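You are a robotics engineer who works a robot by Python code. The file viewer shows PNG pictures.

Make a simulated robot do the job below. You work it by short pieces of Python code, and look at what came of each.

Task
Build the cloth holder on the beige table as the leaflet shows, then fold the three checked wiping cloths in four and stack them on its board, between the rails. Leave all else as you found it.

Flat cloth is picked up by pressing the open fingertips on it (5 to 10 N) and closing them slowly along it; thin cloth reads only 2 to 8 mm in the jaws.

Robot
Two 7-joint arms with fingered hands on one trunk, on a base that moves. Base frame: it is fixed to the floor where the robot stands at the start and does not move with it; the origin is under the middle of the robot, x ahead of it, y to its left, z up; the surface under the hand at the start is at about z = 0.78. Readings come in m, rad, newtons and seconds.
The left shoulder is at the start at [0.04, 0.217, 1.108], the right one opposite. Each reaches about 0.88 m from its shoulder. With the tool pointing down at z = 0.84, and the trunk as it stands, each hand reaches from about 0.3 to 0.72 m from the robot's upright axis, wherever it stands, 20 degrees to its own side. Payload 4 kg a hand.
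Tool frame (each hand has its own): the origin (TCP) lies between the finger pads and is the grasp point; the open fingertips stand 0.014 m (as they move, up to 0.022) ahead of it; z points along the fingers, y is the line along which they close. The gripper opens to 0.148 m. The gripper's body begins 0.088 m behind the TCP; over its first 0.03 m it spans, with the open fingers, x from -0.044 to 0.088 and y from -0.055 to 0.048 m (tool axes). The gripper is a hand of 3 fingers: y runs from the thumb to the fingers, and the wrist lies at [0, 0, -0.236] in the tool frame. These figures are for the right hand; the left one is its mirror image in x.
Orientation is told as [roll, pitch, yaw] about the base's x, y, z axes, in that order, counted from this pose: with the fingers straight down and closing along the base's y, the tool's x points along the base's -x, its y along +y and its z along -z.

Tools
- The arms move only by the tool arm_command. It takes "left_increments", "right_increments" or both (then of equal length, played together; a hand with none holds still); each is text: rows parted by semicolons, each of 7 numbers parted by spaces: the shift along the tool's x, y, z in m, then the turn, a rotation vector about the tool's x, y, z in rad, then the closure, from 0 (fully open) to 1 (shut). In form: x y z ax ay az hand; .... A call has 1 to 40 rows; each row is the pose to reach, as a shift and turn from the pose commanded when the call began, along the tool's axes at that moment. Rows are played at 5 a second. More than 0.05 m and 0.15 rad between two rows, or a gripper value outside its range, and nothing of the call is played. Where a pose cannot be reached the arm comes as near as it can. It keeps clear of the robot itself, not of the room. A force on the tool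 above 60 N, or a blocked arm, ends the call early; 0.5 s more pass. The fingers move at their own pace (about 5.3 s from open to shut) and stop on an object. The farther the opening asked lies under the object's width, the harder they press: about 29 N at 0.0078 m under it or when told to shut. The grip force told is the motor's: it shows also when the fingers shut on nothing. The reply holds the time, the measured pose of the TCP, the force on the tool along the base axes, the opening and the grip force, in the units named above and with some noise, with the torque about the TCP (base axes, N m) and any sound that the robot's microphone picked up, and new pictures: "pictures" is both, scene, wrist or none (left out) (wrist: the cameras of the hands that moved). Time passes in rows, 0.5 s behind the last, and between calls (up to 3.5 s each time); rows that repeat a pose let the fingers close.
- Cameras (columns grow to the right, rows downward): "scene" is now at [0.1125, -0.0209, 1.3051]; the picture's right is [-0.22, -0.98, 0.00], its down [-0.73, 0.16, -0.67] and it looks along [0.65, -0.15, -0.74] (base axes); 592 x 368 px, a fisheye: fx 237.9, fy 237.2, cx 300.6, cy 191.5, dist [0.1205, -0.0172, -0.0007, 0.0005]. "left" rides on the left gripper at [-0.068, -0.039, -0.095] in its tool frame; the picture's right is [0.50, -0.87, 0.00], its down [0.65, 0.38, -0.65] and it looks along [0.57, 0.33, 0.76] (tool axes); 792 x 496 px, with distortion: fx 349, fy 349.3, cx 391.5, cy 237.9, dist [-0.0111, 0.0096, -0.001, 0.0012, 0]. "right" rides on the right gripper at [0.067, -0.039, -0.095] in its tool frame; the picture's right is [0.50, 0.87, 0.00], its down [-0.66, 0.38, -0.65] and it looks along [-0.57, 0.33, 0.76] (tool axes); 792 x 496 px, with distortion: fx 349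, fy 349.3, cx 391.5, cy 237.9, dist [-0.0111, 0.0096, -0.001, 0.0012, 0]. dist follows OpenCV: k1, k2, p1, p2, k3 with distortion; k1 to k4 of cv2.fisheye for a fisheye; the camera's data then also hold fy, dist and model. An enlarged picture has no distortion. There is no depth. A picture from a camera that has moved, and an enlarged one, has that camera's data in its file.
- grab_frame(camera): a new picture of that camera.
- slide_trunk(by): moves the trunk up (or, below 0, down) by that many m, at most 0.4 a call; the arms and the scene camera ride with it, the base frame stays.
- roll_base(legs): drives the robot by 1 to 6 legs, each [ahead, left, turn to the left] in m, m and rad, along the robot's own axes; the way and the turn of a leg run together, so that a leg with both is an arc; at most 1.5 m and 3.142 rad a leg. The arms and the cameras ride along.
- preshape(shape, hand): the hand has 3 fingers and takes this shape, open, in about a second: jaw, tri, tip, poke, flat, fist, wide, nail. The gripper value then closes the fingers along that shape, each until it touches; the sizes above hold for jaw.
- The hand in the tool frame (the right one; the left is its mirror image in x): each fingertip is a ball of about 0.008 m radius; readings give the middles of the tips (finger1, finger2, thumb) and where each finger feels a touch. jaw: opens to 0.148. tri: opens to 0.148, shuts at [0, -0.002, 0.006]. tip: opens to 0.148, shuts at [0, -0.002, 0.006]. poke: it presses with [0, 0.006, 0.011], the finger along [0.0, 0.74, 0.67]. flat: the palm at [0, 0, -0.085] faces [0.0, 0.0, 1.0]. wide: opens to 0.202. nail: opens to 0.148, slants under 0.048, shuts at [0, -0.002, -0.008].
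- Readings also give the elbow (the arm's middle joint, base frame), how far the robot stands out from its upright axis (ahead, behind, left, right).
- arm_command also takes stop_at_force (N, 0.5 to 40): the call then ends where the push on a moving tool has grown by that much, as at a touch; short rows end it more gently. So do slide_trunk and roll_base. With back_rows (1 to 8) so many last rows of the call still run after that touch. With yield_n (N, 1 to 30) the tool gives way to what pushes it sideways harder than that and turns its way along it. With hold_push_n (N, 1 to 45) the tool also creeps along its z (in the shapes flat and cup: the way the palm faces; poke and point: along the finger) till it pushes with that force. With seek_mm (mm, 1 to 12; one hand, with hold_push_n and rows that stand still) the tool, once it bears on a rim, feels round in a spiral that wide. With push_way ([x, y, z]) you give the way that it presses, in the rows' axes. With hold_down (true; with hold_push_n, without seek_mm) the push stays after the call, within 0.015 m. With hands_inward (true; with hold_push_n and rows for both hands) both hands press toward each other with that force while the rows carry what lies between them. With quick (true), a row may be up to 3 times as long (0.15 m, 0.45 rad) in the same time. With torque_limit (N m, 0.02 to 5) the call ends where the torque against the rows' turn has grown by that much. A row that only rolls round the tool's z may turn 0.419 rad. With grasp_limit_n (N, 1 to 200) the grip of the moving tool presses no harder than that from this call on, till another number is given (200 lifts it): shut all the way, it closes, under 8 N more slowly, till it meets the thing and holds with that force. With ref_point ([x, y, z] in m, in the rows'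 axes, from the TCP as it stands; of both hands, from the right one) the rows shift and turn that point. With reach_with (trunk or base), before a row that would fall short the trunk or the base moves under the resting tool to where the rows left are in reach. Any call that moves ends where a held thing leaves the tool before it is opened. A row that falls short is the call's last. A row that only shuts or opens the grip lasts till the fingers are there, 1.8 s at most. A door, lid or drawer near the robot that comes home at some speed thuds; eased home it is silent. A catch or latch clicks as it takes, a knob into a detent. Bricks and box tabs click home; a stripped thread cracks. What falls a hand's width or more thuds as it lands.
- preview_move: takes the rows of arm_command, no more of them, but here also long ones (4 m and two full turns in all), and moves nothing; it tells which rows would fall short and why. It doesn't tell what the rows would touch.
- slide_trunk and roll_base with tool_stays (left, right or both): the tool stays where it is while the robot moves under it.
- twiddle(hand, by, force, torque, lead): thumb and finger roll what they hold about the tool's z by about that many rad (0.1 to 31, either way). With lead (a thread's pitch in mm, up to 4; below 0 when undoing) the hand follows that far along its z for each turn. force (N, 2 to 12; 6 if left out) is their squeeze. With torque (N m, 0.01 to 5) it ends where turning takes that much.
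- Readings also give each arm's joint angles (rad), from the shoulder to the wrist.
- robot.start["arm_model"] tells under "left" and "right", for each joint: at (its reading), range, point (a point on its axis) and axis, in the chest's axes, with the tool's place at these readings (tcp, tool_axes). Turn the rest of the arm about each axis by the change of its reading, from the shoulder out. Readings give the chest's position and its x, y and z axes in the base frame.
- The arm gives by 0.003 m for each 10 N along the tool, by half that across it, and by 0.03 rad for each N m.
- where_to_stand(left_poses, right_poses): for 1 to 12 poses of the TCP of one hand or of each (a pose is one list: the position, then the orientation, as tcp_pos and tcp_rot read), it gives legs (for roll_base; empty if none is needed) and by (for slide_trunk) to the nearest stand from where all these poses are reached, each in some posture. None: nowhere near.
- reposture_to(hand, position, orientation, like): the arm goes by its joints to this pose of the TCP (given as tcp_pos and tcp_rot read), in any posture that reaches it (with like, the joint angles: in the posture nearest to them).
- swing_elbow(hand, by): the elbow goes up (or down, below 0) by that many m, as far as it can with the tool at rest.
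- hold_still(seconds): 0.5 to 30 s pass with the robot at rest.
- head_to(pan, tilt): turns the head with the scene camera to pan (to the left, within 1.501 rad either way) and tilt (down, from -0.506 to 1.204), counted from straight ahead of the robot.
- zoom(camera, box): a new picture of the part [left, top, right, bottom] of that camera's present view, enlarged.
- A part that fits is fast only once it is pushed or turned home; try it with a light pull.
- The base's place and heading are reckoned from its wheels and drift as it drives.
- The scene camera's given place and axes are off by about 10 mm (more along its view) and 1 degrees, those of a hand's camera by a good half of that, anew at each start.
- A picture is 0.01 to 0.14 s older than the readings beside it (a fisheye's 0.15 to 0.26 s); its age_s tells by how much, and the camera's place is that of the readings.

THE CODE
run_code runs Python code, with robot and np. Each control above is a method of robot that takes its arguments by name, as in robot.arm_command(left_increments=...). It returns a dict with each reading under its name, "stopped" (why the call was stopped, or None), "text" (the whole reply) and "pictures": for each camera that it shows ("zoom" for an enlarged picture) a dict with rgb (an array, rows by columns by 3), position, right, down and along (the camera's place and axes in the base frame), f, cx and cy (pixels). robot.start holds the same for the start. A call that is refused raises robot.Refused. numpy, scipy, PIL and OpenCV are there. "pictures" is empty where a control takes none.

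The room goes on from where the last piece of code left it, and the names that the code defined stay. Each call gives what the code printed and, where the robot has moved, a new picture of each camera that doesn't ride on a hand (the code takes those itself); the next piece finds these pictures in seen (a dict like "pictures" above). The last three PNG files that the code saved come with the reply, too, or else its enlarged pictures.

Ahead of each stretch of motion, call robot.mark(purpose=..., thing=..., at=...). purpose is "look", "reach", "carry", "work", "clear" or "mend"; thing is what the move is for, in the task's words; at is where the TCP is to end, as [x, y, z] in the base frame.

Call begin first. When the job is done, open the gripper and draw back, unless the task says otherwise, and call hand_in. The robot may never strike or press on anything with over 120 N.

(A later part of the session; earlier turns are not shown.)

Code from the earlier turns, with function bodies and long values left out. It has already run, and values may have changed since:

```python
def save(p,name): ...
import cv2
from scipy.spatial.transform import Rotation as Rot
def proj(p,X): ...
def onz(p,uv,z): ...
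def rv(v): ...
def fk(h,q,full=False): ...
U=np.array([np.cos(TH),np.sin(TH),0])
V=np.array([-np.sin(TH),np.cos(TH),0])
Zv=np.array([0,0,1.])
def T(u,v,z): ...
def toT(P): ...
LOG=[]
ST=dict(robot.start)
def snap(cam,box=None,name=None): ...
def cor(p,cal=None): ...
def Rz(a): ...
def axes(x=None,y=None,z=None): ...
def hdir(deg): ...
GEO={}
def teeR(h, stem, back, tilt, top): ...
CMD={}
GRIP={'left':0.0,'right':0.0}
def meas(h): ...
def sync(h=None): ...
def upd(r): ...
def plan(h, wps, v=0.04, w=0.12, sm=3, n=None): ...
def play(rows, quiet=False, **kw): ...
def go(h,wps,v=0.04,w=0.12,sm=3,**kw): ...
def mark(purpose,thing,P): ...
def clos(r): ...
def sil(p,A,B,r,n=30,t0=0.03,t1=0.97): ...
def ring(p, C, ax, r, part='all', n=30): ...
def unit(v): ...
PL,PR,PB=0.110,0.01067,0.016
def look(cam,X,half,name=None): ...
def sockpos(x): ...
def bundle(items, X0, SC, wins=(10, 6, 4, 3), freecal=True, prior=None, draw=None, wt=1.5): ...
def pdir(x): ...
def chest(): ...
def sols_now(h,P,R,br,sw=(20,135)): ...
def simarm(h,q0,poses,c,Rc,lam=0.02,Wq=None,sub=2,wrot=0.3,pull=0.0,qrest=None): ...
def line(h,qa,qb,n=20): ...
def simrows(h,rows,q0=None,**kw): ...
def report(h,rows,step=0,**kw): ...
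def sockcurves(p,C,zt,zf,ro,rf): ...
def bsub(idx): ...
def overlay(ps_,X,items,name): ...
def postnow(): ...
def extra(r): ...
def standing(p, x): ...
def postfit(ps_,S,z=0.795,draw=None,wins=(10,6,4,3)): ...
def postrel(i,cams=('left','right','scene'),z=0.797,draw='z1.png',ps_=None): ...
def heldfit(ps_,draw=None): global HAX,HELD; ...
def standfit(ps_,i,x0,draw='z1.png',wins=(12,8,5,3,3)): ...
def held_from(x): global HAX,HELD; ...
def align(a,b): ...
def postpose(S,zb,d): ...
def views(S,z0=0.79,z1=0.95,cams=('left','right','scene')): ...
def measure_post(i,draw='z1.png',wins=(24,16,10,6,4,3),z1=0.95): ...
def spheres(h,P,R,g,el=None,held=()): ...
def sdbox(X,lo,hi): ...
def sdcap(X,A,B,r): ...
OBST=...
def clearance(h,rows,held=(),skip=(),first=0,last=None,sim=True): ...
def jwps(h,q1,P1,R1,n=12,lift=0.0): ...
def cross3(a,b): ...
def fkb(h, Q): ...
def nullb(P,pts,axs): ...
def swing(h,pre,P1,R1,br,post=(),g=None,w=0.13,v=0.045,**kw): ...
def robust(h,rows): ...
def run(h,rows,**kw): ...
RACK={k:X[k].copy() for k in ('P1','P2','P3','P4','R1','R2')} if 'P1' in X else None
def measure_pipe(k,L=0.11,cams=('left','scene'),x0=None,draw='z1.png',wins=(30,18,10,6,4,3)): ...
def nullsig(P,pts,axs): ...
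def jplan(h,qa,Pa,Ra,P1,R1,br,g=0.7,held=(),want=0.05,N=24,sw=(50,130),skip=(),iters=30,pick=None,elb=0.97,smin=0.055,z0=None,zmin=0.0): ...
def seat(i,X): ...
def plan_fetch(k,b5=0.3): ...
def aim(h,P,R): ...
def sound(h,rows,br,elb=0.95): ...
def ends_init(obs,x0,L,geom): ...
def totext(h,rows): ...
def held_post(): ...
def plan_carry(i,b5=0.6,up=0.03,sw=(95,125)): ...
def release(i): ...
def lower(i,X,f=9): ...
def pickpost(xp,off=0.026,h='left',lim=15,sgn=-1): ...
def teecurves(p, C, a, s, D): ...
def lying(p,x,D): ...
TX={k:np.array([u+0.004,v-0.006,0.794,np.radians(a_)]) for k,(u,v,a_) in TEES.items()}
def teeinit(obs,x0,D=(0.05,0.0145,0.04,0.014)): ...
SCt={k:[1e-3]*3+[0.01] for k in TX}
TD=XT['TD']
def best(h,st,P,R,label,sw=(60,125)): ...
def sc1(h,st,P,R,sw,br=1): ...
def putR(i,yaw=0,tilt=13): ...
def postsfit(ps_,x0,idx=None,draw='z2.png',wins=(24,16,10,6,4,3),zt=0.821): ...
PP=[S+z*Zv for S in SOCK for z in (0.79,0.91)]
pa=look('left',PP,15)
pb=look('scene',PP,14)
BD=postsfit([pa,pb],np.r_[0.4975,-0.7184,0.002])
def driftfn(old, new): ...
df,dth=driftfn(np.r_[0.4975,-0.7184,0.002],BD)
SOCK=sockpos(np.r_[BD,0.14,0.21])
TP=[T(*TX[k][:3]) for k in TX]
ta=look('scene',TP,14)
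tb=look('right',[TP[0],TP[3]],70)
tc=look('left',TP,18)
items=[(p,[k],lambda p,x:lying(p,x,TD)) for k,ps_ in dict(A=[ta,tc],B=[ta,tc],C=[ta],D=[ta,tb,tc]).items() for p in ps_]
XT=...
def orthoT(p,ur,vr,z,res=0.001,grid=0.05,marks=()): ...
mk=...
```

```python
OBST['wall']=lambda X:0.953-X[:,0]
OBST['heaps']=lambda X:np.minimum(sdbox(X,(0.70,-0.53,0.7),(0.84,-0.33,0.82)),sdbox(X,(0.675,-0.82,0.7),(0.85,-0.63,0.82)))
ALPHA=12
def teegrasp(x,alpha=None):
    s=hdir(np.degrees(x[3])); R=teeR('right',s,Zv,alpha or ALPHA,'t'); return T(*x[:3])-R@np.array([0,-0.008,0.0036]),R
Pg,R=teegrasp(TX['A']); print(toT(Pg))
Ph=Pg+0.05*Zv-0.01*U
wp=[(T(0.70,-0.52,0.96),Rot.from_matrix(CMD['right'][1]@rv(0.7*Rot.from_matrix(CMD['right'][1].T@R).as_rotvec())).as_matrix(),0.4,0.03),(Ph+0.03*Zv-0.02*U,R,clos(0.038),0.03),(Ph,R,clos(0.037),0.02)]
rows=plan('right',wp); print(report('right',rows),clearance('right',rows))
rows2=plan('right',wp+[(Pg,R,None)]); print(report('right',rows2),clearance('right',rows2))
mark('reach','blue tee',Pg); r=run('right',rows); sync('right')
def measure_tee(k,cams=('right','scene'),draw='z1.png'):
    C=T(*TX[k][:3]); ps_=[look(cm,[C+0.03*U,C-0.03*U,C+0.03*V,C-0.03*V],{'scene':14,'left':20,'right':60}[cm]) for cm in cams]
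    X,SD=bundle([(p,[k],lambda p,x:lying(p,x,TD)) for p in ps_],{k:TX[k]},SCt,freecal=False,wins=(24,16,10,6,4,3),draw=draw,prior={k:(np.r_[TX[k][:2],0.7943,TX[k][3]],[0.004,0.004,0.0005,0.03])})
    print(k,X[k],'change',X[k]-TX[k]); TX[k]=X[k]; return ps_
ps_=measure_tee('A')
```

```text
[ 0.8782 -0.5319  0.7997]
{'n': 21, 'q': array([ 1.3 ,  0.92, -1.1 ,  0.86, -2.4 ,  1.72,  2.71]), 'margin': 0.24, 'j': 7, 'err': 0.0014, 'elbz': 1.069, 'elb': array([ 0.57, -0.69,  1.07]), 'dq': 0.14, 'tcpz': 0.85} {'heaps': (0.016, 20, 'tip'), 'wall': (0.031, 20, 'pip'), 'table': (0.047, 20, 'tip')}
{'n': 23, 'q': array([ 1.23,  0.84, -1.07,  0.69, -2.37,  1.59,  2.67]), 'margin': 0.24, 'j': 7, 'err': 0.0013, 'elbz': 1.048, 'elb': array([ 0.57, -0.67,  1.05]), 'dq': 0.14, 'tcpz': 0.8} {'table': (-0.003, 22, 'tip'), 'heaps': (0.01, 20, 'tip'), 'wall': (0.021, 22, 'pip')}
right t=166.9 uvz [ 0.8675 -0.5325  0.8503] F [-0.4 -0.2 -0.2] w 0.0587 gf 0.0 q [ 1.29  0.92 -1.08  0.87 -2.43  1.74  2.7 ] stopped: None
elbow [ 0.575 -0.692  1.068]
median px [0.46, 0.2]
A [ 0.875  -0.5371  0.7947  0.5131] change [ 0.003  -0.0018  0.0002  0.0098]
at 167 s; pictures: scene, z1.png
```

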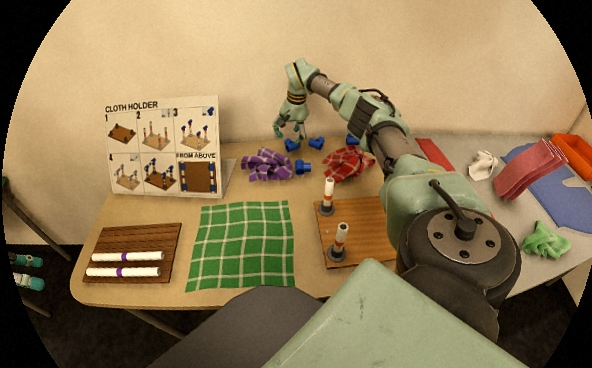

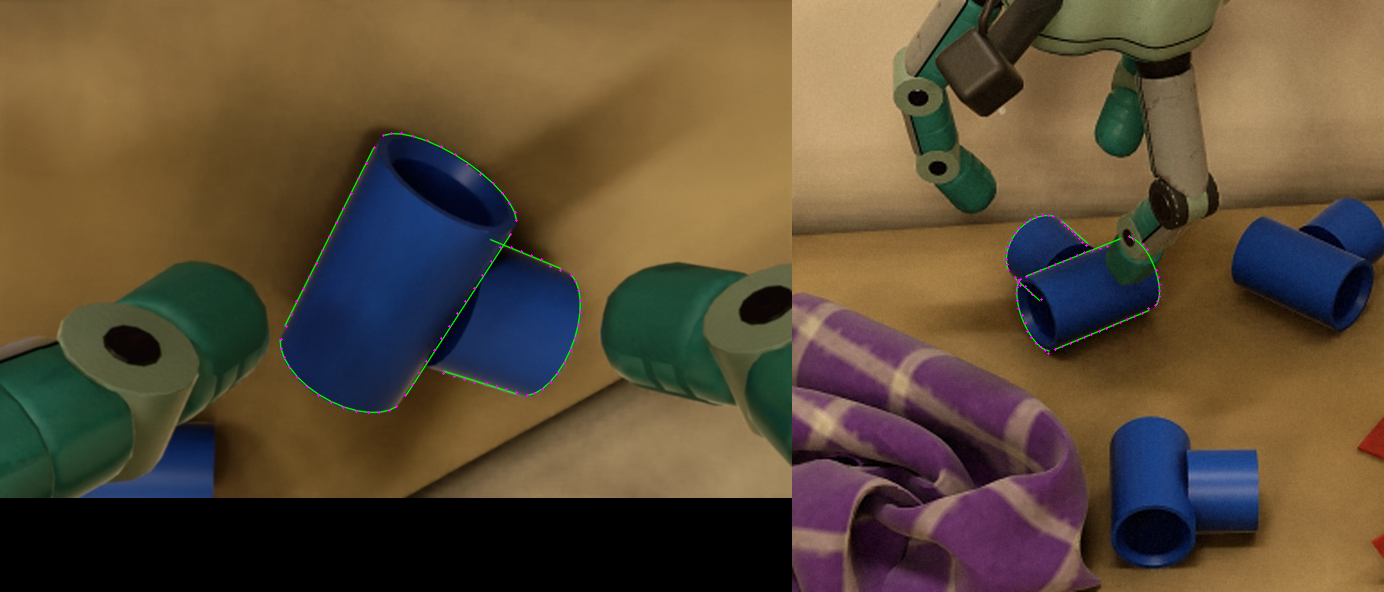

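```python
def picktee(k,lim=12,z=0.802,alpha=None):
    Pg,R=teegrasp(TX[k],alpha); Pg[2]=z
    r=go('right',[(Pg+0.028*Zv,R,None,0.012),(Pg,R,None,0.01)],sm=1,stop_at_force=5)
    P=CMD['right'][0]
    r=play({'right':[(P,R,clos(0.031)),(P,R,1.0),(P,R,1.0)]},grasp_limit_n=lim); print(ST['right_fingertips'],ST['right_touch'])
picktee('A')
def tee6(p,x):
    # x: bar centre (table uvz), rotation vector from the reference axes TREF (bar, stem)
    Rr=rv(x[3:])@TREF; return teecurves(p,T(*x[:3]),Rr[:,0],Rr[:,1],TD)
def teeframe(s,a): return axes(x=a,y=s)
def fit_tee(C,Rt,cams=('right','scene'),draw='z1.png',wins=(24,16,10,6,4,3),extra_items=(),X0e={},SCe={},prior={},ps_=None):
    global TREF,TC,TR
    TREF=Rt; pts=[C+0.03*d for d in (U,-U,V,-V,Zv,-Zv)]+[C+0.06*Rt[:,1]]
    ps_=ps_ or [look(cm,pts,{'scene':10,'left':12,'right':40}[cm]) for cm in cams]
    it=[(p,['t'],tee6) for p in ps_]+[(p,bl,fn) for p in ps_ for bl,fn in extra_items]
    X,SD=bundle(it,{'t':np.r_[toT(C),0,0,0],**X0e},{'t':[1e-3]*3+[0.01]*3,**SCe},freecal=False,wins=wins,draw=draw,prior=prior)
    C=T(*X['t'][:3]); Rt=rv(X['t'][3:])@Rt; P,R=meas('right'); TC=R.T@(C-P); TR=R.T@Rt
    print('tee at',toT(C),'bar',toT(Rt[:,0]),'stem',toT(Rt[:,1]),'sd',SD['t']); print('in tool',TC,'bar',TR[:,0],'stem',TR[:,1]); return ps_,X
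s=hdir(np.degrees(TX['A'][3])); ps_,X_=fit_tee(T(*TX['A'][:3]),teeframe(s,meas('right')[1][:,0]))
```

```text
right t=169.6 uvz [ 0.8812 -0.534   0.8029] F [-0.  -1.4  2.7] w 0.0587 gf 0.1 q [ 1.24  0.83 -1.04  0.66 -2.4   1.61  2.63] stopped: None
right t=171.2 uvz [ 0.8812 -0.5334  0.8019] F [-0.6 -0.8  0.2] w 0.0416 gf 12.1 q [ 1.24  0.83 -1.04  0.66 -2.4   1.61  2.63] stopped: None
[[0.0207, 0.0128, 0.0041], [-0.0205, 0.0134, 0.0044], [0.0004, -0.0281, 0.0051]] [[0.018, 0.0101, 0.0042], [-0.0181, 0.0096, 0.0041], [0.0, -0.0232, 0.0053]]
median px [0.61, 0.27]
tee at [ 0.8774 -0.5368  0.7958] bar [-0.468   0.8831 -0.034 ] stem [0.8754 0.4685 0.1189] sd [0.0005 0.0005 0.0005 0.0083 0.0077 0.0043]
in tool [-0.0011 -0.0061  0.005 ] bar [0.9992 0.0128 0.0375] stem [-0.0162  0.9958  0.0896]
at 171 s; pictures: scene, z1.png
```

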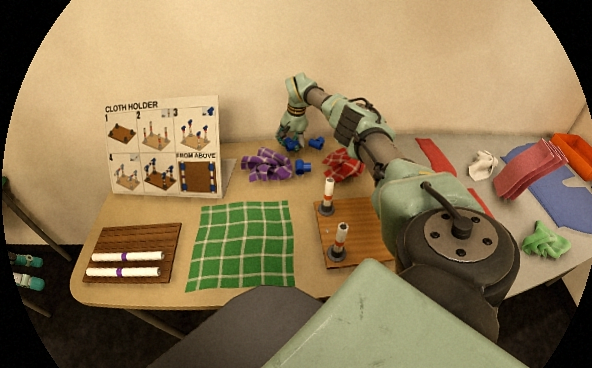

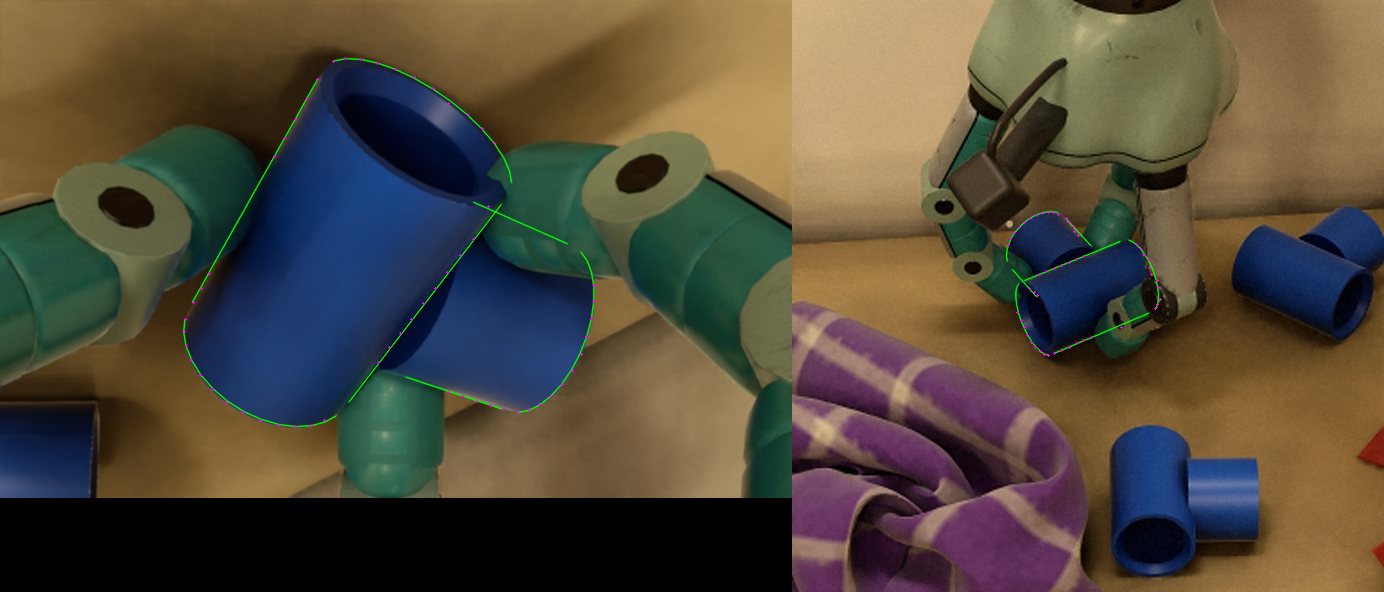

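```python
import inspect
ZP=0.9058   # post tops
BU=hdir(np.degrees(BD[2])); BV=np.cross(Zv,BU)
def teepose(S,zmouth,yaw=0,extra=0):
    # TCP pose with the held tee's mouth at S, stem down, bar along the board's depth (+yaw); extra lifts the wrist
    a=Rz(np.radians(yaw))@BU; d=np.cross(Zv,a); Rt=axes(x=-a if np.cross(-Zv,d)@a<0 else a,y=-Zv)
    Rt=rv(np.radians(extra)*np.cross(Zv,d))@Rt; R=Rt@TR.T
    return np.r_[S[:2],zmouth]-R@(TC+TR[:,1]*TD[2]),R
P1,R1=teepose(SOCK[2],ZP+0.04,0,3); print(toT(P1),toT(R1.T))
def held_tee(): return [(TC+TR[:,0]*0.012,0.019,'tee'),(TC-TR[:,0]*0.012,0.019,'tee'),(TC+TR[:,1]*0.024,0.018,'tee')]
Q,E,s_,M=sols_now('right',P1,R1,1); print([(int(a_),np.round(q,1).tolist()) for q,a_ in zip(Q[::3],s_[::3])])
Q,E,s_,M=sols_now('right',P1,R1,-1); print([(int(a_),np.round(q,1).tolist()) for q,a_ in zip(Q[::3],s_[::3])])
_jp=jplan
def jplan(h,qa,Pa,Ra,P1,R1,br,**kw):
    return _jp(h,qa,Pa,Ra,P1,R1,br,**kw)
```

```text
[ 0.5715 -0.611   0.9772] [[ 0.9996 -0.023   0.018 ]
 [ 0.0146 -0.142  -0.9898]
 [ 0.0254  0.9896 -0.1416]]
[(29, [2.9, 2.5, -2.1, 1.9, -1.7, 1.9, -1.5]), (48, [2.7, 2.4, -2.2, 1.9, -1.4, 1.6, -1.5]), (66, [2.4, 2.3, -2.2, 1.9, -1.1, 1.3, -1.6]), (84, [2.1, 2.1, -2.1, 1.9, -0.7, 1.1, -1.8]), (102, [1.7, 2.0, -2.0, 1.9, -0.4, 1.0, -2.1]), (119, [1.1, 2.0, -1.7, 1.9, -0.0, 1.1, -2.5]), (24, [-0.1, 0.6, 1.1, 1.9, -1.8, 2.0, -1.5]), (42, [-0.4, 0.7, 1.0, 1.9, -1.5, 1.7, -1.5]), (59, [-0.7, 0.8, 1.0, 1.9, -1.2, 1.4, -1.6]), (78, [-1.0, 1.0, 1.0, 1.9, -0.9, 1.2, -1.7])]
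[(29, [2.9, 2.5, -2.1, 1.9, 2.7, -1.9, 2.9]), (48, [2.7, 2.4, -2.2, 1.9, 2.7, -1.6, 2.6]), (66, [2.4, 2.3, -2.2, 1.9, 2.8, -1.3, 2.3]), (114, [1.3, 2.0, -1.8, 1.9, -2.7, -1.0, 1.3]), (132, [0.7, 1.9, -1.5, 1.9, -2.3, -1.1, 1.0]), (36, [-0.3, 0.7, 1.0, 1.9, 2.7, -1.8, 2.8]), (54, [-0.6, 0.8, 1.0, 1.9, 2.7, -1.5, 2.5]), (72, [-0.8, 0.9, 1.0, 1.9, 2.9, -1.2, 2.2])]
at 171 s; pictures: none, as the robot has not moved
```

```python
def jplan(h,qa,Pa,Ra,P1,R1,br,g=0.7,held=(),want=0.05,N=24,sw=(50,130),skip=(),iters=30,pick=None,elb=0.97,smin=0.055,z0=None,zmin=0.0,mm=0.3):
    c,Rc=chest(); Q,E,s,M=sols_now(h,P1,R1,br,sw)
    ok=(abs(Q-qa)[:,:6].max(1)<4.7)&(Q[:,0]>0)
    if pick: ok&=pick(Q)
    Q=Q[ok]; M=M[ok]; q1=Q[np.argmin(((Q-qa)[:,:6]**2).sum(1)-6*np.minimum(M,0.5))]
    p0,r0=fk(h,qa); d0=Pa-(c+Rc@p0); C0,rr,nm=spheres(h,np.zeros(3),np.eye(3),g,None,held); rr=np.r_[rr,0.07,0.058,0.048,0.052]
    oh='right' if h=='left' else 'left'; Co,ro,_=spheres(oh,*CMD[oh],GRIP[oh],np.array(ST[oh+'_elbow'])); lo,hi=GEO[h]['lo'],GEO[h]['hi']
    ts=np.linspace(0,1,N+1); Pl=Rc.T@(P1-c); Rl=Rc.T@R1
    def run_(Z):
        q=np.tile(qa,(len(Z),1)); qs=[]; Ps=[];Rs=[];Es=[];Sg=[]
        P,R,pts,axs=fkb(h,q); qr0=q.copy()
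        for k in range(1,N+1):
            t=ts[k]; qr=qa+(q1-qa)*t+Z[:,:7]*np.sin(np.pi*t)+Z[:,7:14]*np.sin(2*np.pi*t)+Z[:,14:21]*t; d=qr-qr0
            n,s1=nullsig(P,pts,axs); qm=q+(d-n*(n*d).sum(1)[:,None])/2; P,R,pts,axs=fkb(h,qm)
            n,s2=nullsig(P,pts,axs); q=q+d-n*(n*d).sum(1)[:,None]; P,R,pts,axs=fkb(h,q)
            qr0=qr; qs.append(q);Ps.append(P);Rs.append(R);Es.append(pts[:,3]);Sg.append(np.stack([s1,s2],1))
        return [np.stack(x,1) for x in (qs,Ps,Rs,Es,Sg)]
    def costs(Z):
        qs,Ps,Rs,Es,Sg=run_(Z); ep=Pl-Ps[:,-1]; er=Rot.from_matrix(Rl@np.swapaxes(Rs[:,-1],1,2)).as_rotvec()
        Pw=Ps@Rc.T+c+d0; Rw=Rc@Rs; Ew=Es@Rc.T+c; Ww=Pw-0.236*Rw[...,2]
        C=np.concatenate([Pw[:,:,None]+np.einsum('bnij,kj->bnki',Rw,C0)]+[(Ew+(Ww-Ew)*t)[:,:,None] for t in (0,0.3,0.55,0.78)],2); sh=C.shape[:3]; Cf=C.reshape(-1,3); Xt=toT(Cf)
        d=np.min([f(Xt) for k,f in OBST.items() if k not in skip],0)
        d=np.minimum(d,(np.linalg.norm(Cf[:,None]-Co[None,[0,2,3,6,9,12,13,15]],axis=2)-ro[[0,2,3,6,9,12,13,15]]).min(1)-0.02)
        Cl=(Cf-c)@Rc; dt=np.linalg.norm(np.c_[np.maximum(abs(Cl[:,0]-0.03)-0.11,0),np.maximum(abs(Cl[:,1])-0.09,0)],axis=1)-0.10+np.clip(Cl[:,2]+0.2,0,0.15)*0.5
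        d=(np.minimum(d,dt+0.02).reshape(sh)-rr).min(2)
        m=np.minimum(qs-lo,hi-qs).min(2); dq=np.diff(np.concatenate([np.tile(qa,(len(Z),1,1)),qs],1),axis=1); dP=np.diff(np.concatenate([np.tile(p0,(len(Z),1,1)),Ps],1),axis=1)
        res=np.concatenate([ep*300,er*60,np.maximum(want-d,0)*120,np.maximum(mm-m,0)*8,np.maximum(elb-Ew[...,2],0)*40,np.maximum(zmin-Pw[...,2],0)*40,np.maximum(smin-Sg,0).reshape(len(Z),-1)*60,np.maximum(0.45-qs[:,:,3],0)*8,dq.reshape(len(Z),-1)*1.2,dP.reshape(len(Z),-1)*5,np.maximum(0.35-br*qs[:,-1:,5],0)*20,Z*0.1],1)
        return res,d,Sg
    z=np.zeros(21) if z0 is None else np.array(z0,float)
    for it in range(iters):
        r_=costs(np.vstack([z,z+np.eye(21)*1e-3]))[0]; J=(r_[1:]-r_[0]).T/1e-3; H=J.T@J; gr=J.T@r_[0]
        cand=np.array([z]+[z-k*np.linalg.solve(H+l*np.eye(21),gr) for l in (0.01,1,30,1000) for k in (1,0.4,0.1)])
        cc=(costs(cand)[0]**2).sum(1); i=int(np.argmin(cc)); z=cand[i]
        if cc[0]-cc[i]<1e-3: break
    qs,Ps,Rs,Es,Sg=[x[0] for x in run_(z[None])]; Pw=Ps@Rc.T+c; Rw=Rc@Rs
    d1=P1-Pw[-1]-d0; e0=Rot.from_matrix(Ra@(Rc@r0).T).as_rotvec(); e1=Rot.from_matrix(R1@Rw[-1].T).as_rotvec()
    print('jplan cost %.1f end err %.4f %.3f clear %.3f sig %.3f'%(cc[i],np.linalg.norm(d1),np.linalg.norm(e1),costs(z[None])[1].min(),Sg.min()),np.round(qs[-1],2))
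    return [(Pw[k]+d0+d1*t,rv(e0*(1-t)+e1*t)@Rw[k],None) for k,t in enumerate(ts[1:])]
def plan_tee(i,yaw=0,extra=3,sw=(90,125),**kw):
    P,R=CMD['right']; P1,R1=teepose(SOCK[i],ZP+0.05,yaw,extra); P2,_=teepose(SOCK[i],ZP+0.015,yaw,extra)
    pre=[(P+0.03*Zv-0.003*U,R,None,0.02),(P+0.09*Zv-0.04*U,R,None)]
    rows=swing('right',pre,P1,R1,1,post=[(P2,R1,None,0.02)],held=held_tee(),want=0.04,sw=sw,zmin=0.89,w=0.14,**kw)
    print(clearance('right',rows,held_tee(),first=4),'turn',max(Rot.from_matrix(R.T@x[1]).magnitude() for x in rows)); robust('right',rows); mark('carry','blue tee',teepose(SOCK[i],ZP-0.022,yaw,extra)[0]); return rows
rows=plan_tee(2); report('right',rows,4)
```

```text
jplan cost 2.6 end err 0.0044 0.000 clear 0.033 sig 0.081 [ 2.26  2.19 -2.14  1.94 -0.95  1.23 -1.65]
{'n': 39, 'q': array([ 2.29,  2.23, -2.22,  1.92, -0.97,  1.23, -1.74]), 'margin': 0.27, 'j': 7, 'err': 0.0015, 'elbz': 0.974, 'elb': array([ 0.31, -0.96,  0.97]), 'dq': 0.18, 'tcpz': 0.803}
{'post2': (0.001, 38, 'tee'), 'post0': (0.018, 38, 'wrist'), 'heaps': (0.047, 4, 'tee'), 'post1': (0.05, 38, 'arm0.6')} turn 3.105071976927816
   0.12 0.02 [ 2.25  2.22 -2.22  1.92 -0.93  1.21 -1.76] 0.3 7 0.0015 0.982 0.18
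   -0.12 0.02 [ 2.33  2.25 -2.22  1.92 -1.01  1.26 -1.71] 0.25 7 0.0015 0.965 0.18
   0 0.005 [ 2.29  2.23 -2.22  1.92 -0.97  1.23 -1.74] 0.27 7 0.0002 0.974 0.18
   0 0.05 [ 2.29  2.23 -2.22  1.92 -0.97  1.23 -1.73] 0.27 7 0.0005 0.973 0.18
0 [ 1.24  0.83 -1.04  0.66 -2.4   1.61  2.63] tcp [ 0.881 -0.534  0.803] el [ 0.57 -0.66  1.05]
4 [ 1.33  1.02 -1.11  1.1  -2.44  1.86  2.71] tcp [ 0.841 -0.537  0.893] el [ 0.57 -0.73  1.08]
8 [ 1.4   1.17 -1.17  1.28 -2.35  1.88  2.21] tcp [ 0.816 -0.569  0.924] el [ 0.56 -0.77  1.1 ]
12 [ 1.43  1.33 -1.2   1.44 -2.23  1.88  1.68] tcp [ 0.782 -0.605  0.946] el [ 0.53 -0.82  1.12]
16 [ 1.43  1.51 -1.19  1.59 -2.04  1.81  1.14] tcp [ 0.74  -0.64   0.966] el [ 0.49 -0.88  1.13]
20 [ 1.44  1.72 -1.22  1.72 -1.75  1.64  0.59] tcp [ 0.694 -0.668  0.989] el [ 0.43 -0.93  1.14]
24 [ 1.56  1.92 -1.35  1.81 -1.42  1.45  0.01] tcp [ 0.65  -0.679  1.01 ] el [ 0.37 -0.97  1.13]
28 [ 1.78  2.05 -1.59  1.88 -1.16  1.31 -0.6 ] tcp [ 0.617 -0.67   1.015] el [ 0.33 -0.98  1.09]
32 [ 2.05  2.14 -1.9   1.93 -1.    1.24 -1.23] tcp [ 0.59  -0.641  1.   ] el [ 0.31 -0.98  1.03]
36 [ 2.28  2.22 -2.19  1.93 -0.96  1.23 -1.7 ] tcp [ 0.571 -0.611  0.963] el [ 0.31 -0.96  0.98]
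38 [ 2.29  2.23 -2.22  1.92 -0.97  1.23 -1.74] tcp [ 0.571 -0.611  0.952] el [ 0.31 -0.96  0.97]
at 171 s; pictures: none, as the robot has not moved
```

```python
r=run('right',rows); sync('right')
def toppost(p,x): # upper part of a standing post: x = top u,v and two tilts
    ax=unit(Zv+x[2]*U+x[3]*V); E=T(x[0],x[1],ZP); return sil(p,E-ax*0.075,E,PR,16)+[ring(p,E,ax,PR,'all',20)]+[ring(p,E-ax*(PL/2+s*PB/2),ax,PR,'front',8) for s in (1,-1)]
def measure_on(i,cams=('right','left','scene'),wins=(24,16,10,6,4,3),draw='z1.png'):
    P,R=meas('right'); C=P+R@TC; S=SOCK[i]; pts=[C+0.03*d for d in (U,-U,V,-V,Zv)]+[S+0.84*Zv]
    ps_=[look(cm,pts,{'scene':10,'left':12,'right':40}[cm]) for cm in cams]; s0=toT(S)[:2]
    _,X=fit_tee(C,R@TR,ps_=ps_,extra_items=[(['q'],toppost)],X0e={'q':np.r_[s0,0,0]},SCe={'q':[1e-3,1e-3,0.01,0.01]},prior={'q':(np.r_[s0,0,0],[0.003,0.003,0.01,0.01])},wins=wins,draw=draw)
    P,R=meas('right'); mouth=toT(P+R@(TC+TR[:,1]*TD[2])); print('post top',X['q'],'mouth-top',mouth-np.r_[X['q'][:2],ZP]); return T(*X['q'][:2],0),mouth-np.r_[X['q'][:2],ZP]
ST_,off=measure_on(2)
g=look('left',[SOCK[0]+0.85*Zv,SOCK[1]+0.85*Zv,SOCK[0]+1.04*Zv,SOCK[2]+0.9*Zv],15,'z2.png')
```

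```text
right t=179.6 uvz [ 0.5706 -0.6098  0.9528] F [-3.   2.9 -0.8] w 0.0403 gf 11.8 q [ 2.29  2.22 -2.23  1.92 -0.96  1.22 -1.73] stopped: None
elbow [ 0.307 -0.96   0.974]
median px [0.54, 0.38, 0.31, 0.37, 0.65, 0.37]
tee at [ 0.57   -0.6033  0.961 ] bar [ 0.9997 -0.0254 -0.0008] stem [-0.0018 -0.0384 -0.9993] sd [0.0005 0.0004 0.0001 0.0033 0.0036 0.0042]
in tool [-0.0007 -0.0091  0.0053] bar [0.9999 0.0125 0.0029] stem [-0.0128  0.9946  0.1032]
post top [ 0.5687 -0.6073  0.0133 -0.0034] mouth-top [0.0012 0.0026 0.0185]
at 180 s; pictures: scene, z1.png, z2.png
```

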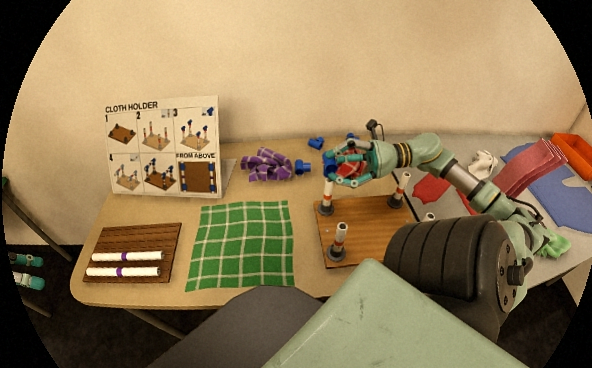

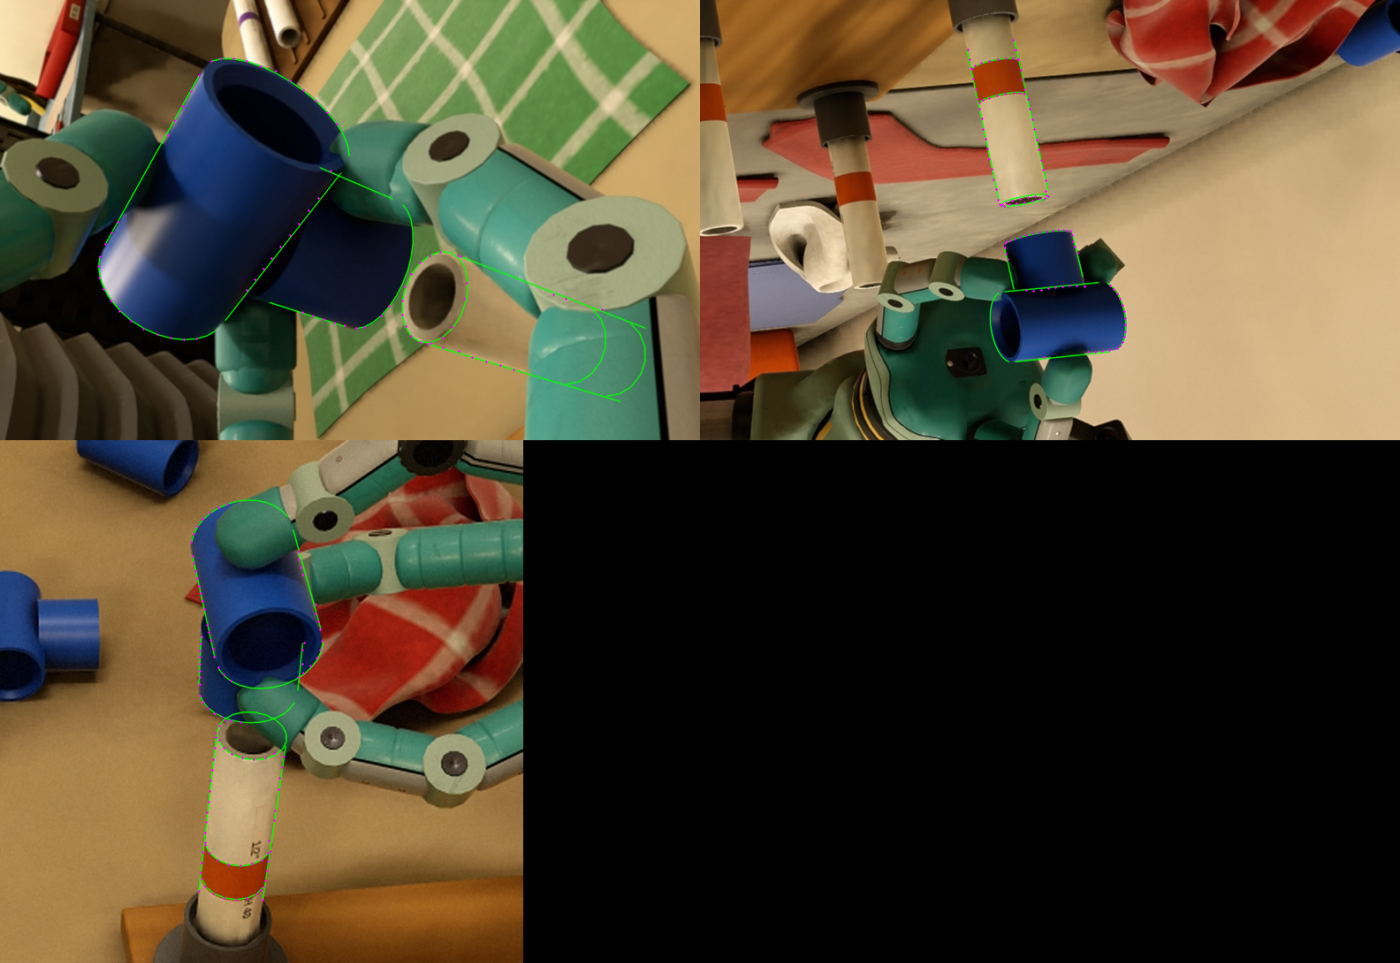

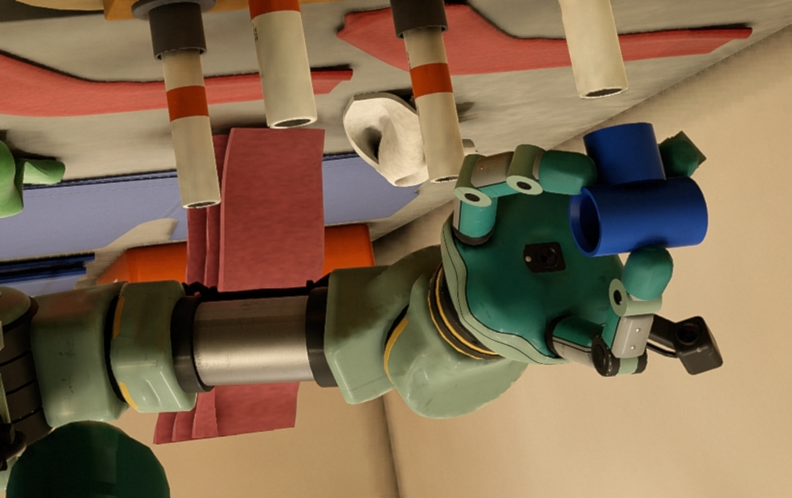

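```python
def mouth(): P,R=meas('right'); return P+R@(TC+TR[:,1]*TD[2])
def start_tee(Stop,depth,yaw=0,extra=2.5,f=6):
    P1,R=teepose(Stop,ZP+0.005,yaw,extra); P2=P1-(0.005+depth)*Zv
    r=go('right',[(P1,R,None,0.005,3),(P2,R,None,0.004)],sm=1,stop_at_force=f); print('mouth-top',toT(mouth()-Stop-ZP*Zv)); extra_(r); return r
extra_=extra
r=start_tee(ST_,0.013)
ST2,off=measure_on(2)
```

```text
right t=182.0 uvz [ 0.5703 -0.6125  0.9215] F [-2.9  2.9 -0.9] w 0.0403 gf 11.6 q [ 2.32  2.22 -2.33  1.84 -0.96  1.28 -1.86] stopped: None
mouth-top [ 0.0009 -0.0003 -0.0129]
{'stops so far': 1}
median px [0.55, 0.35, 0.42, 0.66, 0.55, 0.46]
tee at [ 0.5692 -0.6058  0.9294] bar [1.     0.0077 0.0014] stem [ 0.0018 -0.052  -0.9986] sd [0.0005 0.0004 0.0001 0.0033 0.0032 0.0047]
in tool [-0.0009 -0.0088  0.0054] bar [ 0.9998  0.0178 -0.0001] stem [-0.0177  0.9951  0.0976]
post top [ 0.5688 -0.6072  0.0093 -0.0024] mouth-top [ 0.0005 -0.0006 -0.0131]
at 182 s; pictures: scene, z1.png
```

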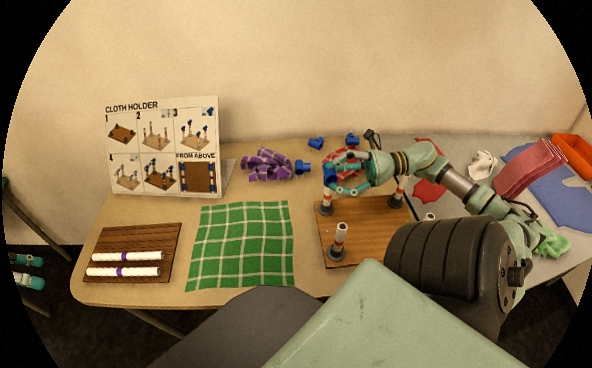

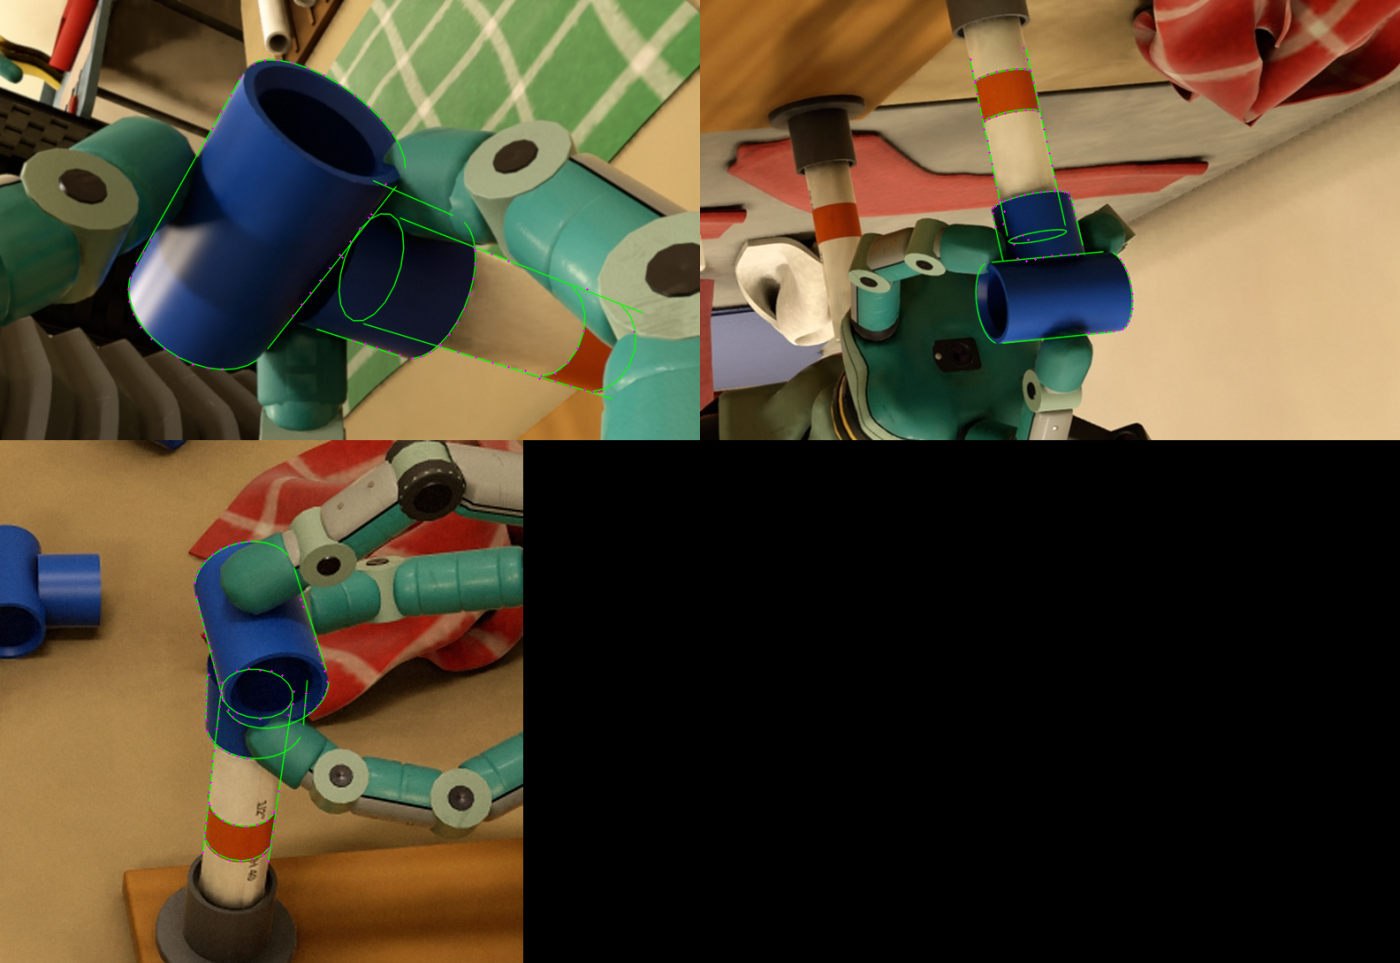

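```python
g=look('left',[SOCK[0]+0.88*Zv,SOCK[0]+0.95*Zv],14,'z1.png'); print(proj(cor(g),[SOCK[0]+ZP*Zv,SOCK[0]+(ZP+0.01)*Zv]))
g=look('scene',[SOCK[0]+0.85*Zv,SOCK[0]+1.0*Zv],25,'z2.png'); print(proj(cor(g),[SOCK[0]+ZP*Zv,SOCK[0]+(ZP+0.01)*Zv]))
P,R=meas('right'); print(toT(P-0.2357*R[:,2]),toT(P-0.17*R[:,2]))
```

```text
[[388.5475 218.8785]
 [394.6363 252.6806]]
[[254.7116 350.7593]
 [262.6429 333.73  ]]
[ 0.572  -0.8455  0.9567] [ 0.5715 -0.7806  0.9469]
at 182 s; pictures: z1.png, z2.png
```

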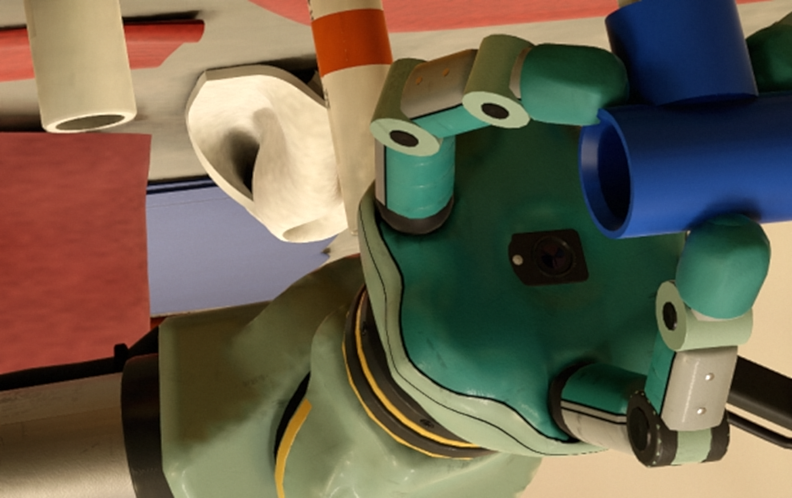

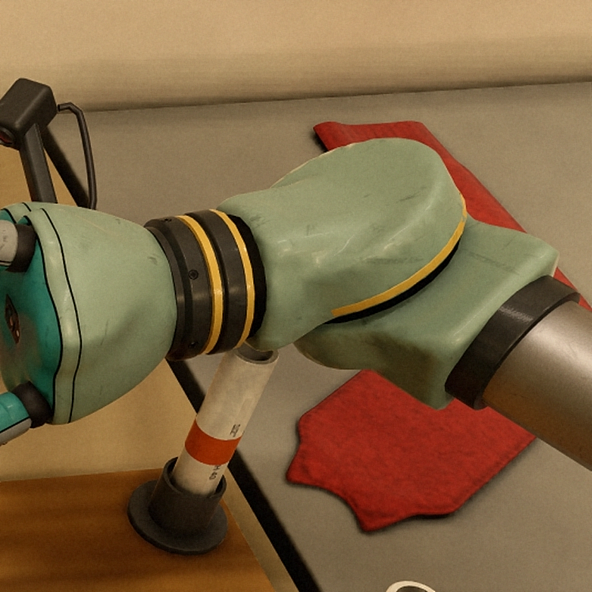

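```python
P,R=CMD['right']; r=go('right',[(P-0.007*Zv,R,None,0.0035)],sm=0,stop_at_force=4); print('mouth-top',toT(mouth()-ST_-ZP*Zv))
def free_tee(i,yaw0=None,cams=('right','left','scene'),draw='z1.png',wins=(24,16,10,6,4,3)):
    S=SOCK[i]; C=S+0.92*Zv; pts=[C+0.03*d for d in (U,-U,V,-V,Zv)]+[S+0.84*Zv]; s0=toT(S)[:2]
    ps_=[look(cm,pts,{'scene':10,'left':12,'right':40}[cm]) for cm in cams]
    Rt=axes(x=hdir(np.degrees(BD[2]) if yaw0 is None else yaw0),y=-Zv); global TREF; TREF=Rt
    it=[(p,['t'],tee6) for p in ps_]+[(p,['q'],lambda p,x:[c for k,c in enumerate(toppost(p,x)) if k!=2]) for p in ps_]
    X,SD=bundle(it,{'t':np.r_[toT(C),0,0,0],'q':np.r_[s0,0,0]},{'t':[1e-3]*3+[0.01]*3,'q':[1e-3,1e-3,0.01,0.01]},freecal=False,wins=wins,draw=draw,prior={'q':(np.r_[s0,0,0],[0.004,0.004,0.03,0.03])})
    Rt=rv(X['t'][3:])@Rt; b=toT(Rt[:,0]); print('tee',i,X['t'][:3],'yaw to board %.1f pitch %.1f'%(np.degrees(np.arctan2(b[1],b[0])-BD[2]),np.degrees(b[2])),'stem',toT(Rt[:,1]),'post',X['q']); return T(*X['t'][:3]),Rt
P,R=CMD['right']; mark('clear','blue tee',P-0.06*R[:,2]+0.06*Zv)
r=play({'right':[(P,R,clos(0.042))]*2}); sync('right'); TEE={2:free_tee(2)}
```

```text
right t=182.9 uvz [ 0.5699 -0.6128  0.9142] F [-2.6  3.  -1. ] w 0.0403 gf 12.1 q [ 2.32  2.22 -2.35  1.83 -0.96  1.28 -1.88] stopped: None
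mouth-top [ 0.0001 -0.0008 -0.0204]
right t=184.2 uvz [ 0.5698 -0.6129  0.9141] F [-2.4  2.9 -1. ] w 0.0673 gf 0.1 q [ 2.32  2.22 -2.35  1.83 -0.96  1.28 -1.88] stopped: None
median px [0.52, 0.55, 0.39, 0.36, 0.63, 0.6]
tee 2 [ 0.5683 -0.6066  0.9217] yaw to board 0.4 pitch -0.3 stem [-0.0051  0.0009 -1.    ] post [ 0.5682 -0.6067  0.0008  0.0075]
at 184 s; pictures: scene, z1.png
```

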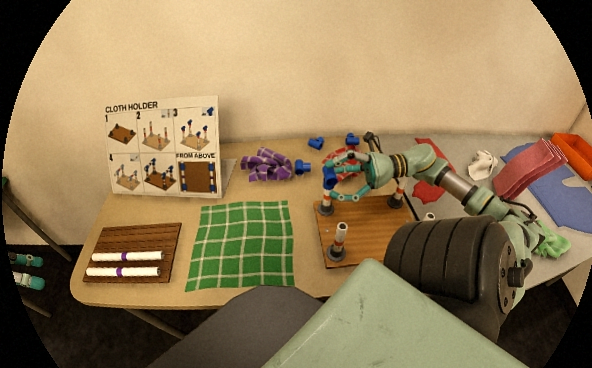

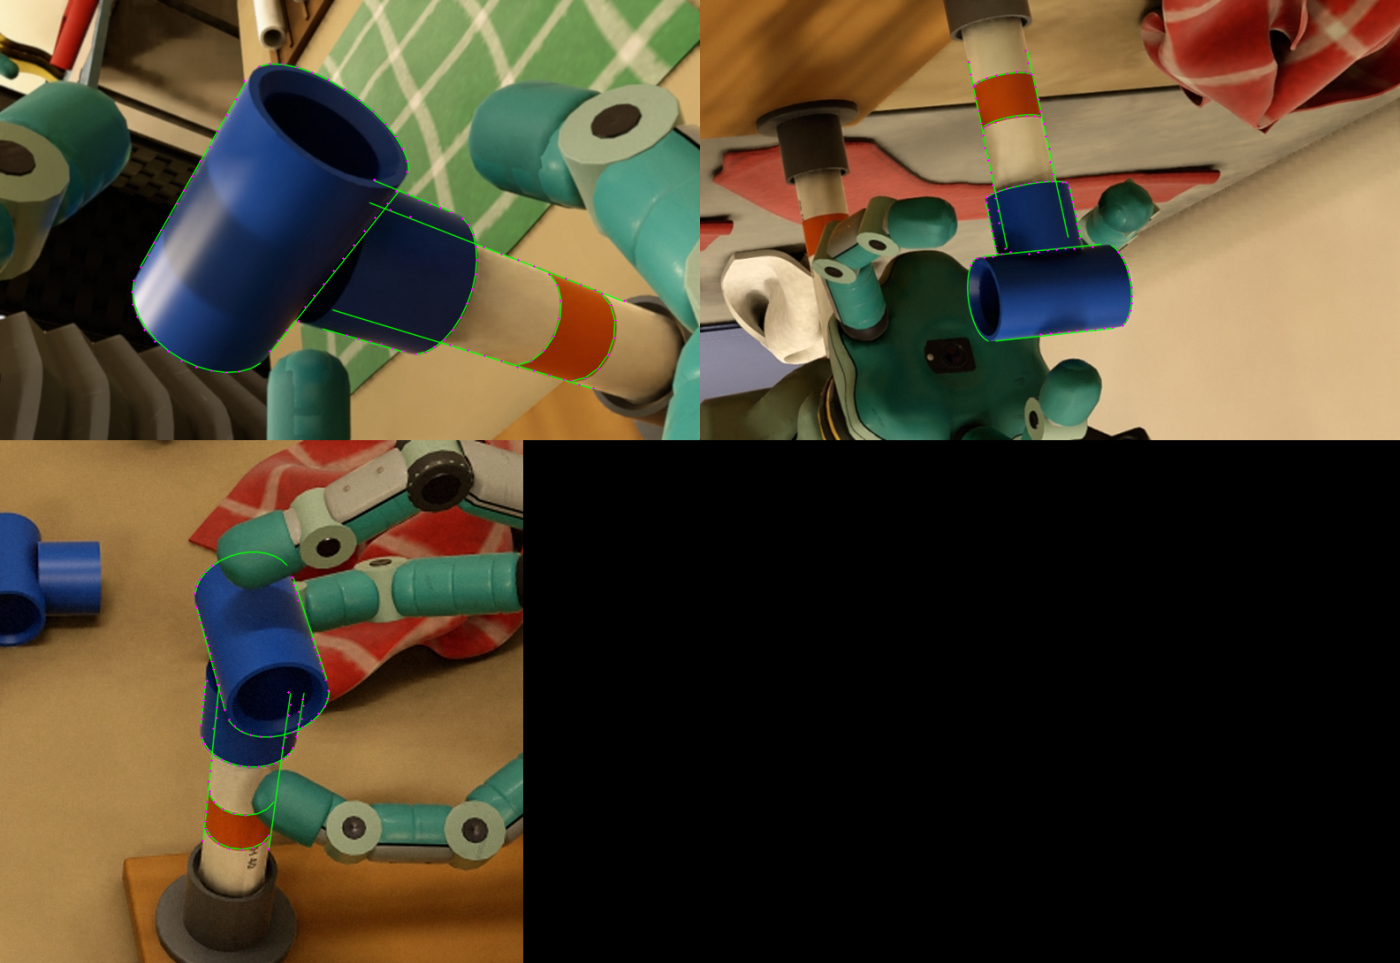

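```python
def addtee(i):
    C=toT(TEE[i][0]); a=toT(TEE[i][1][:,0]); OBST['tee%d'%i]=lambda X:sdcap(X,C-a*0.016,C+a*0.016,0.017)
addtee(2)
def plan_fetch_tee(k,alpha=None,pick=None,sw=(60,115),**kw):
    P,R=CMD['right']; pre=[(P-0.03*R[:,2]+0.01*Zv,R,None,0.02),(P-0.05*R[:,2]+0.08*Zv,R,None)]
    Pg,Rg=teegrasp(TX[k],alpha); Ph=Pg+0.05*Zv-0.005*U
    rows=swing('right',pre,Ph+0.04*Zv-0.02*U,Rg,1,post=[(Ph,Rg,None,0.025)],g=clos(0.037),want=0.045,sw=sw,zmin=0.89,w=0.14,pick=pick,**kw)
    print(clearance('right',rows,first=3)); robust('right',rows); mark('reach','blue tee',Pg); return rows
rows=plan_fetch_tee('D')
if sound('right',rows,1,0.92):
    r=run('right',rows); sync('right'); ps_=measure_tee('D'); g=snap('right',None,'r.png')
```

```text
jplan cost 0.4 end err 0.0048 0.000 clear 0.044 sig 0.098 [ 1.88  1.02 -2.08  1.41 -2.06  1.88 -1.04]
{'n': 21, 'q': array([ 1.76,  1.  , -2.03,  1.32, -2.05,  1.79, -1.05]), 'margin': 0.22, 'j': 3, 'err': 0.0015, 'elbz': 0.968, 'elb': array([ 0.57, -0.72,  1.15]), 'dq': 0.12, 'tcpz': 0.849}
{'heaps': (0.007, 20, 'tip'), 'tee2': (0.022, 3, 'tip'), 'post0': (0.029, 3, 'neck'), 'post2': (0.044, 3, 'tip'), 'table': (0.047, 20, 'tip')}
   0.12 0.02 [ 1.8   0.98 -2.11  1.31 -2.    1.75 -1.04] 0.23 3 0.0015 0.953 0.11
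   -0.12 0.02 [ 1.72  1.   -1.97  1.31 -2.1   1.83 -1.07] 0.22 3 0.0015 0.982 0.13
   0 0.005 [ 1.76  1.   -2.03  1.32 -2.05  1.79 -1.05] 0.22 3 0.0002 0.968 0.12
   0 0.05 [ 1.76  1.   -2.04  1.32 -2.05  1.79 -1.05] 0.22 3 0.0002 0.968 0.12
right t=188.9 uvz [ 0.7468 -0.5552  0.8496] F [ 0.2 -0.2 -0.5] w 0.0591 gf 0.0 q [ 1.77  1.   -2.04  1.32 -2.05  1.8  -1.05] stopped: None
elbow [ 0.573 -0.718  1.15 ]
median px [0.51, 0.43]
D [ 0.751  -0.5511  0.7948 -1.6481] change [-0.0013 -0.0021  0.0006 -0.001 ]
at 189 s; pictures: scene, z1.png, r.png
```

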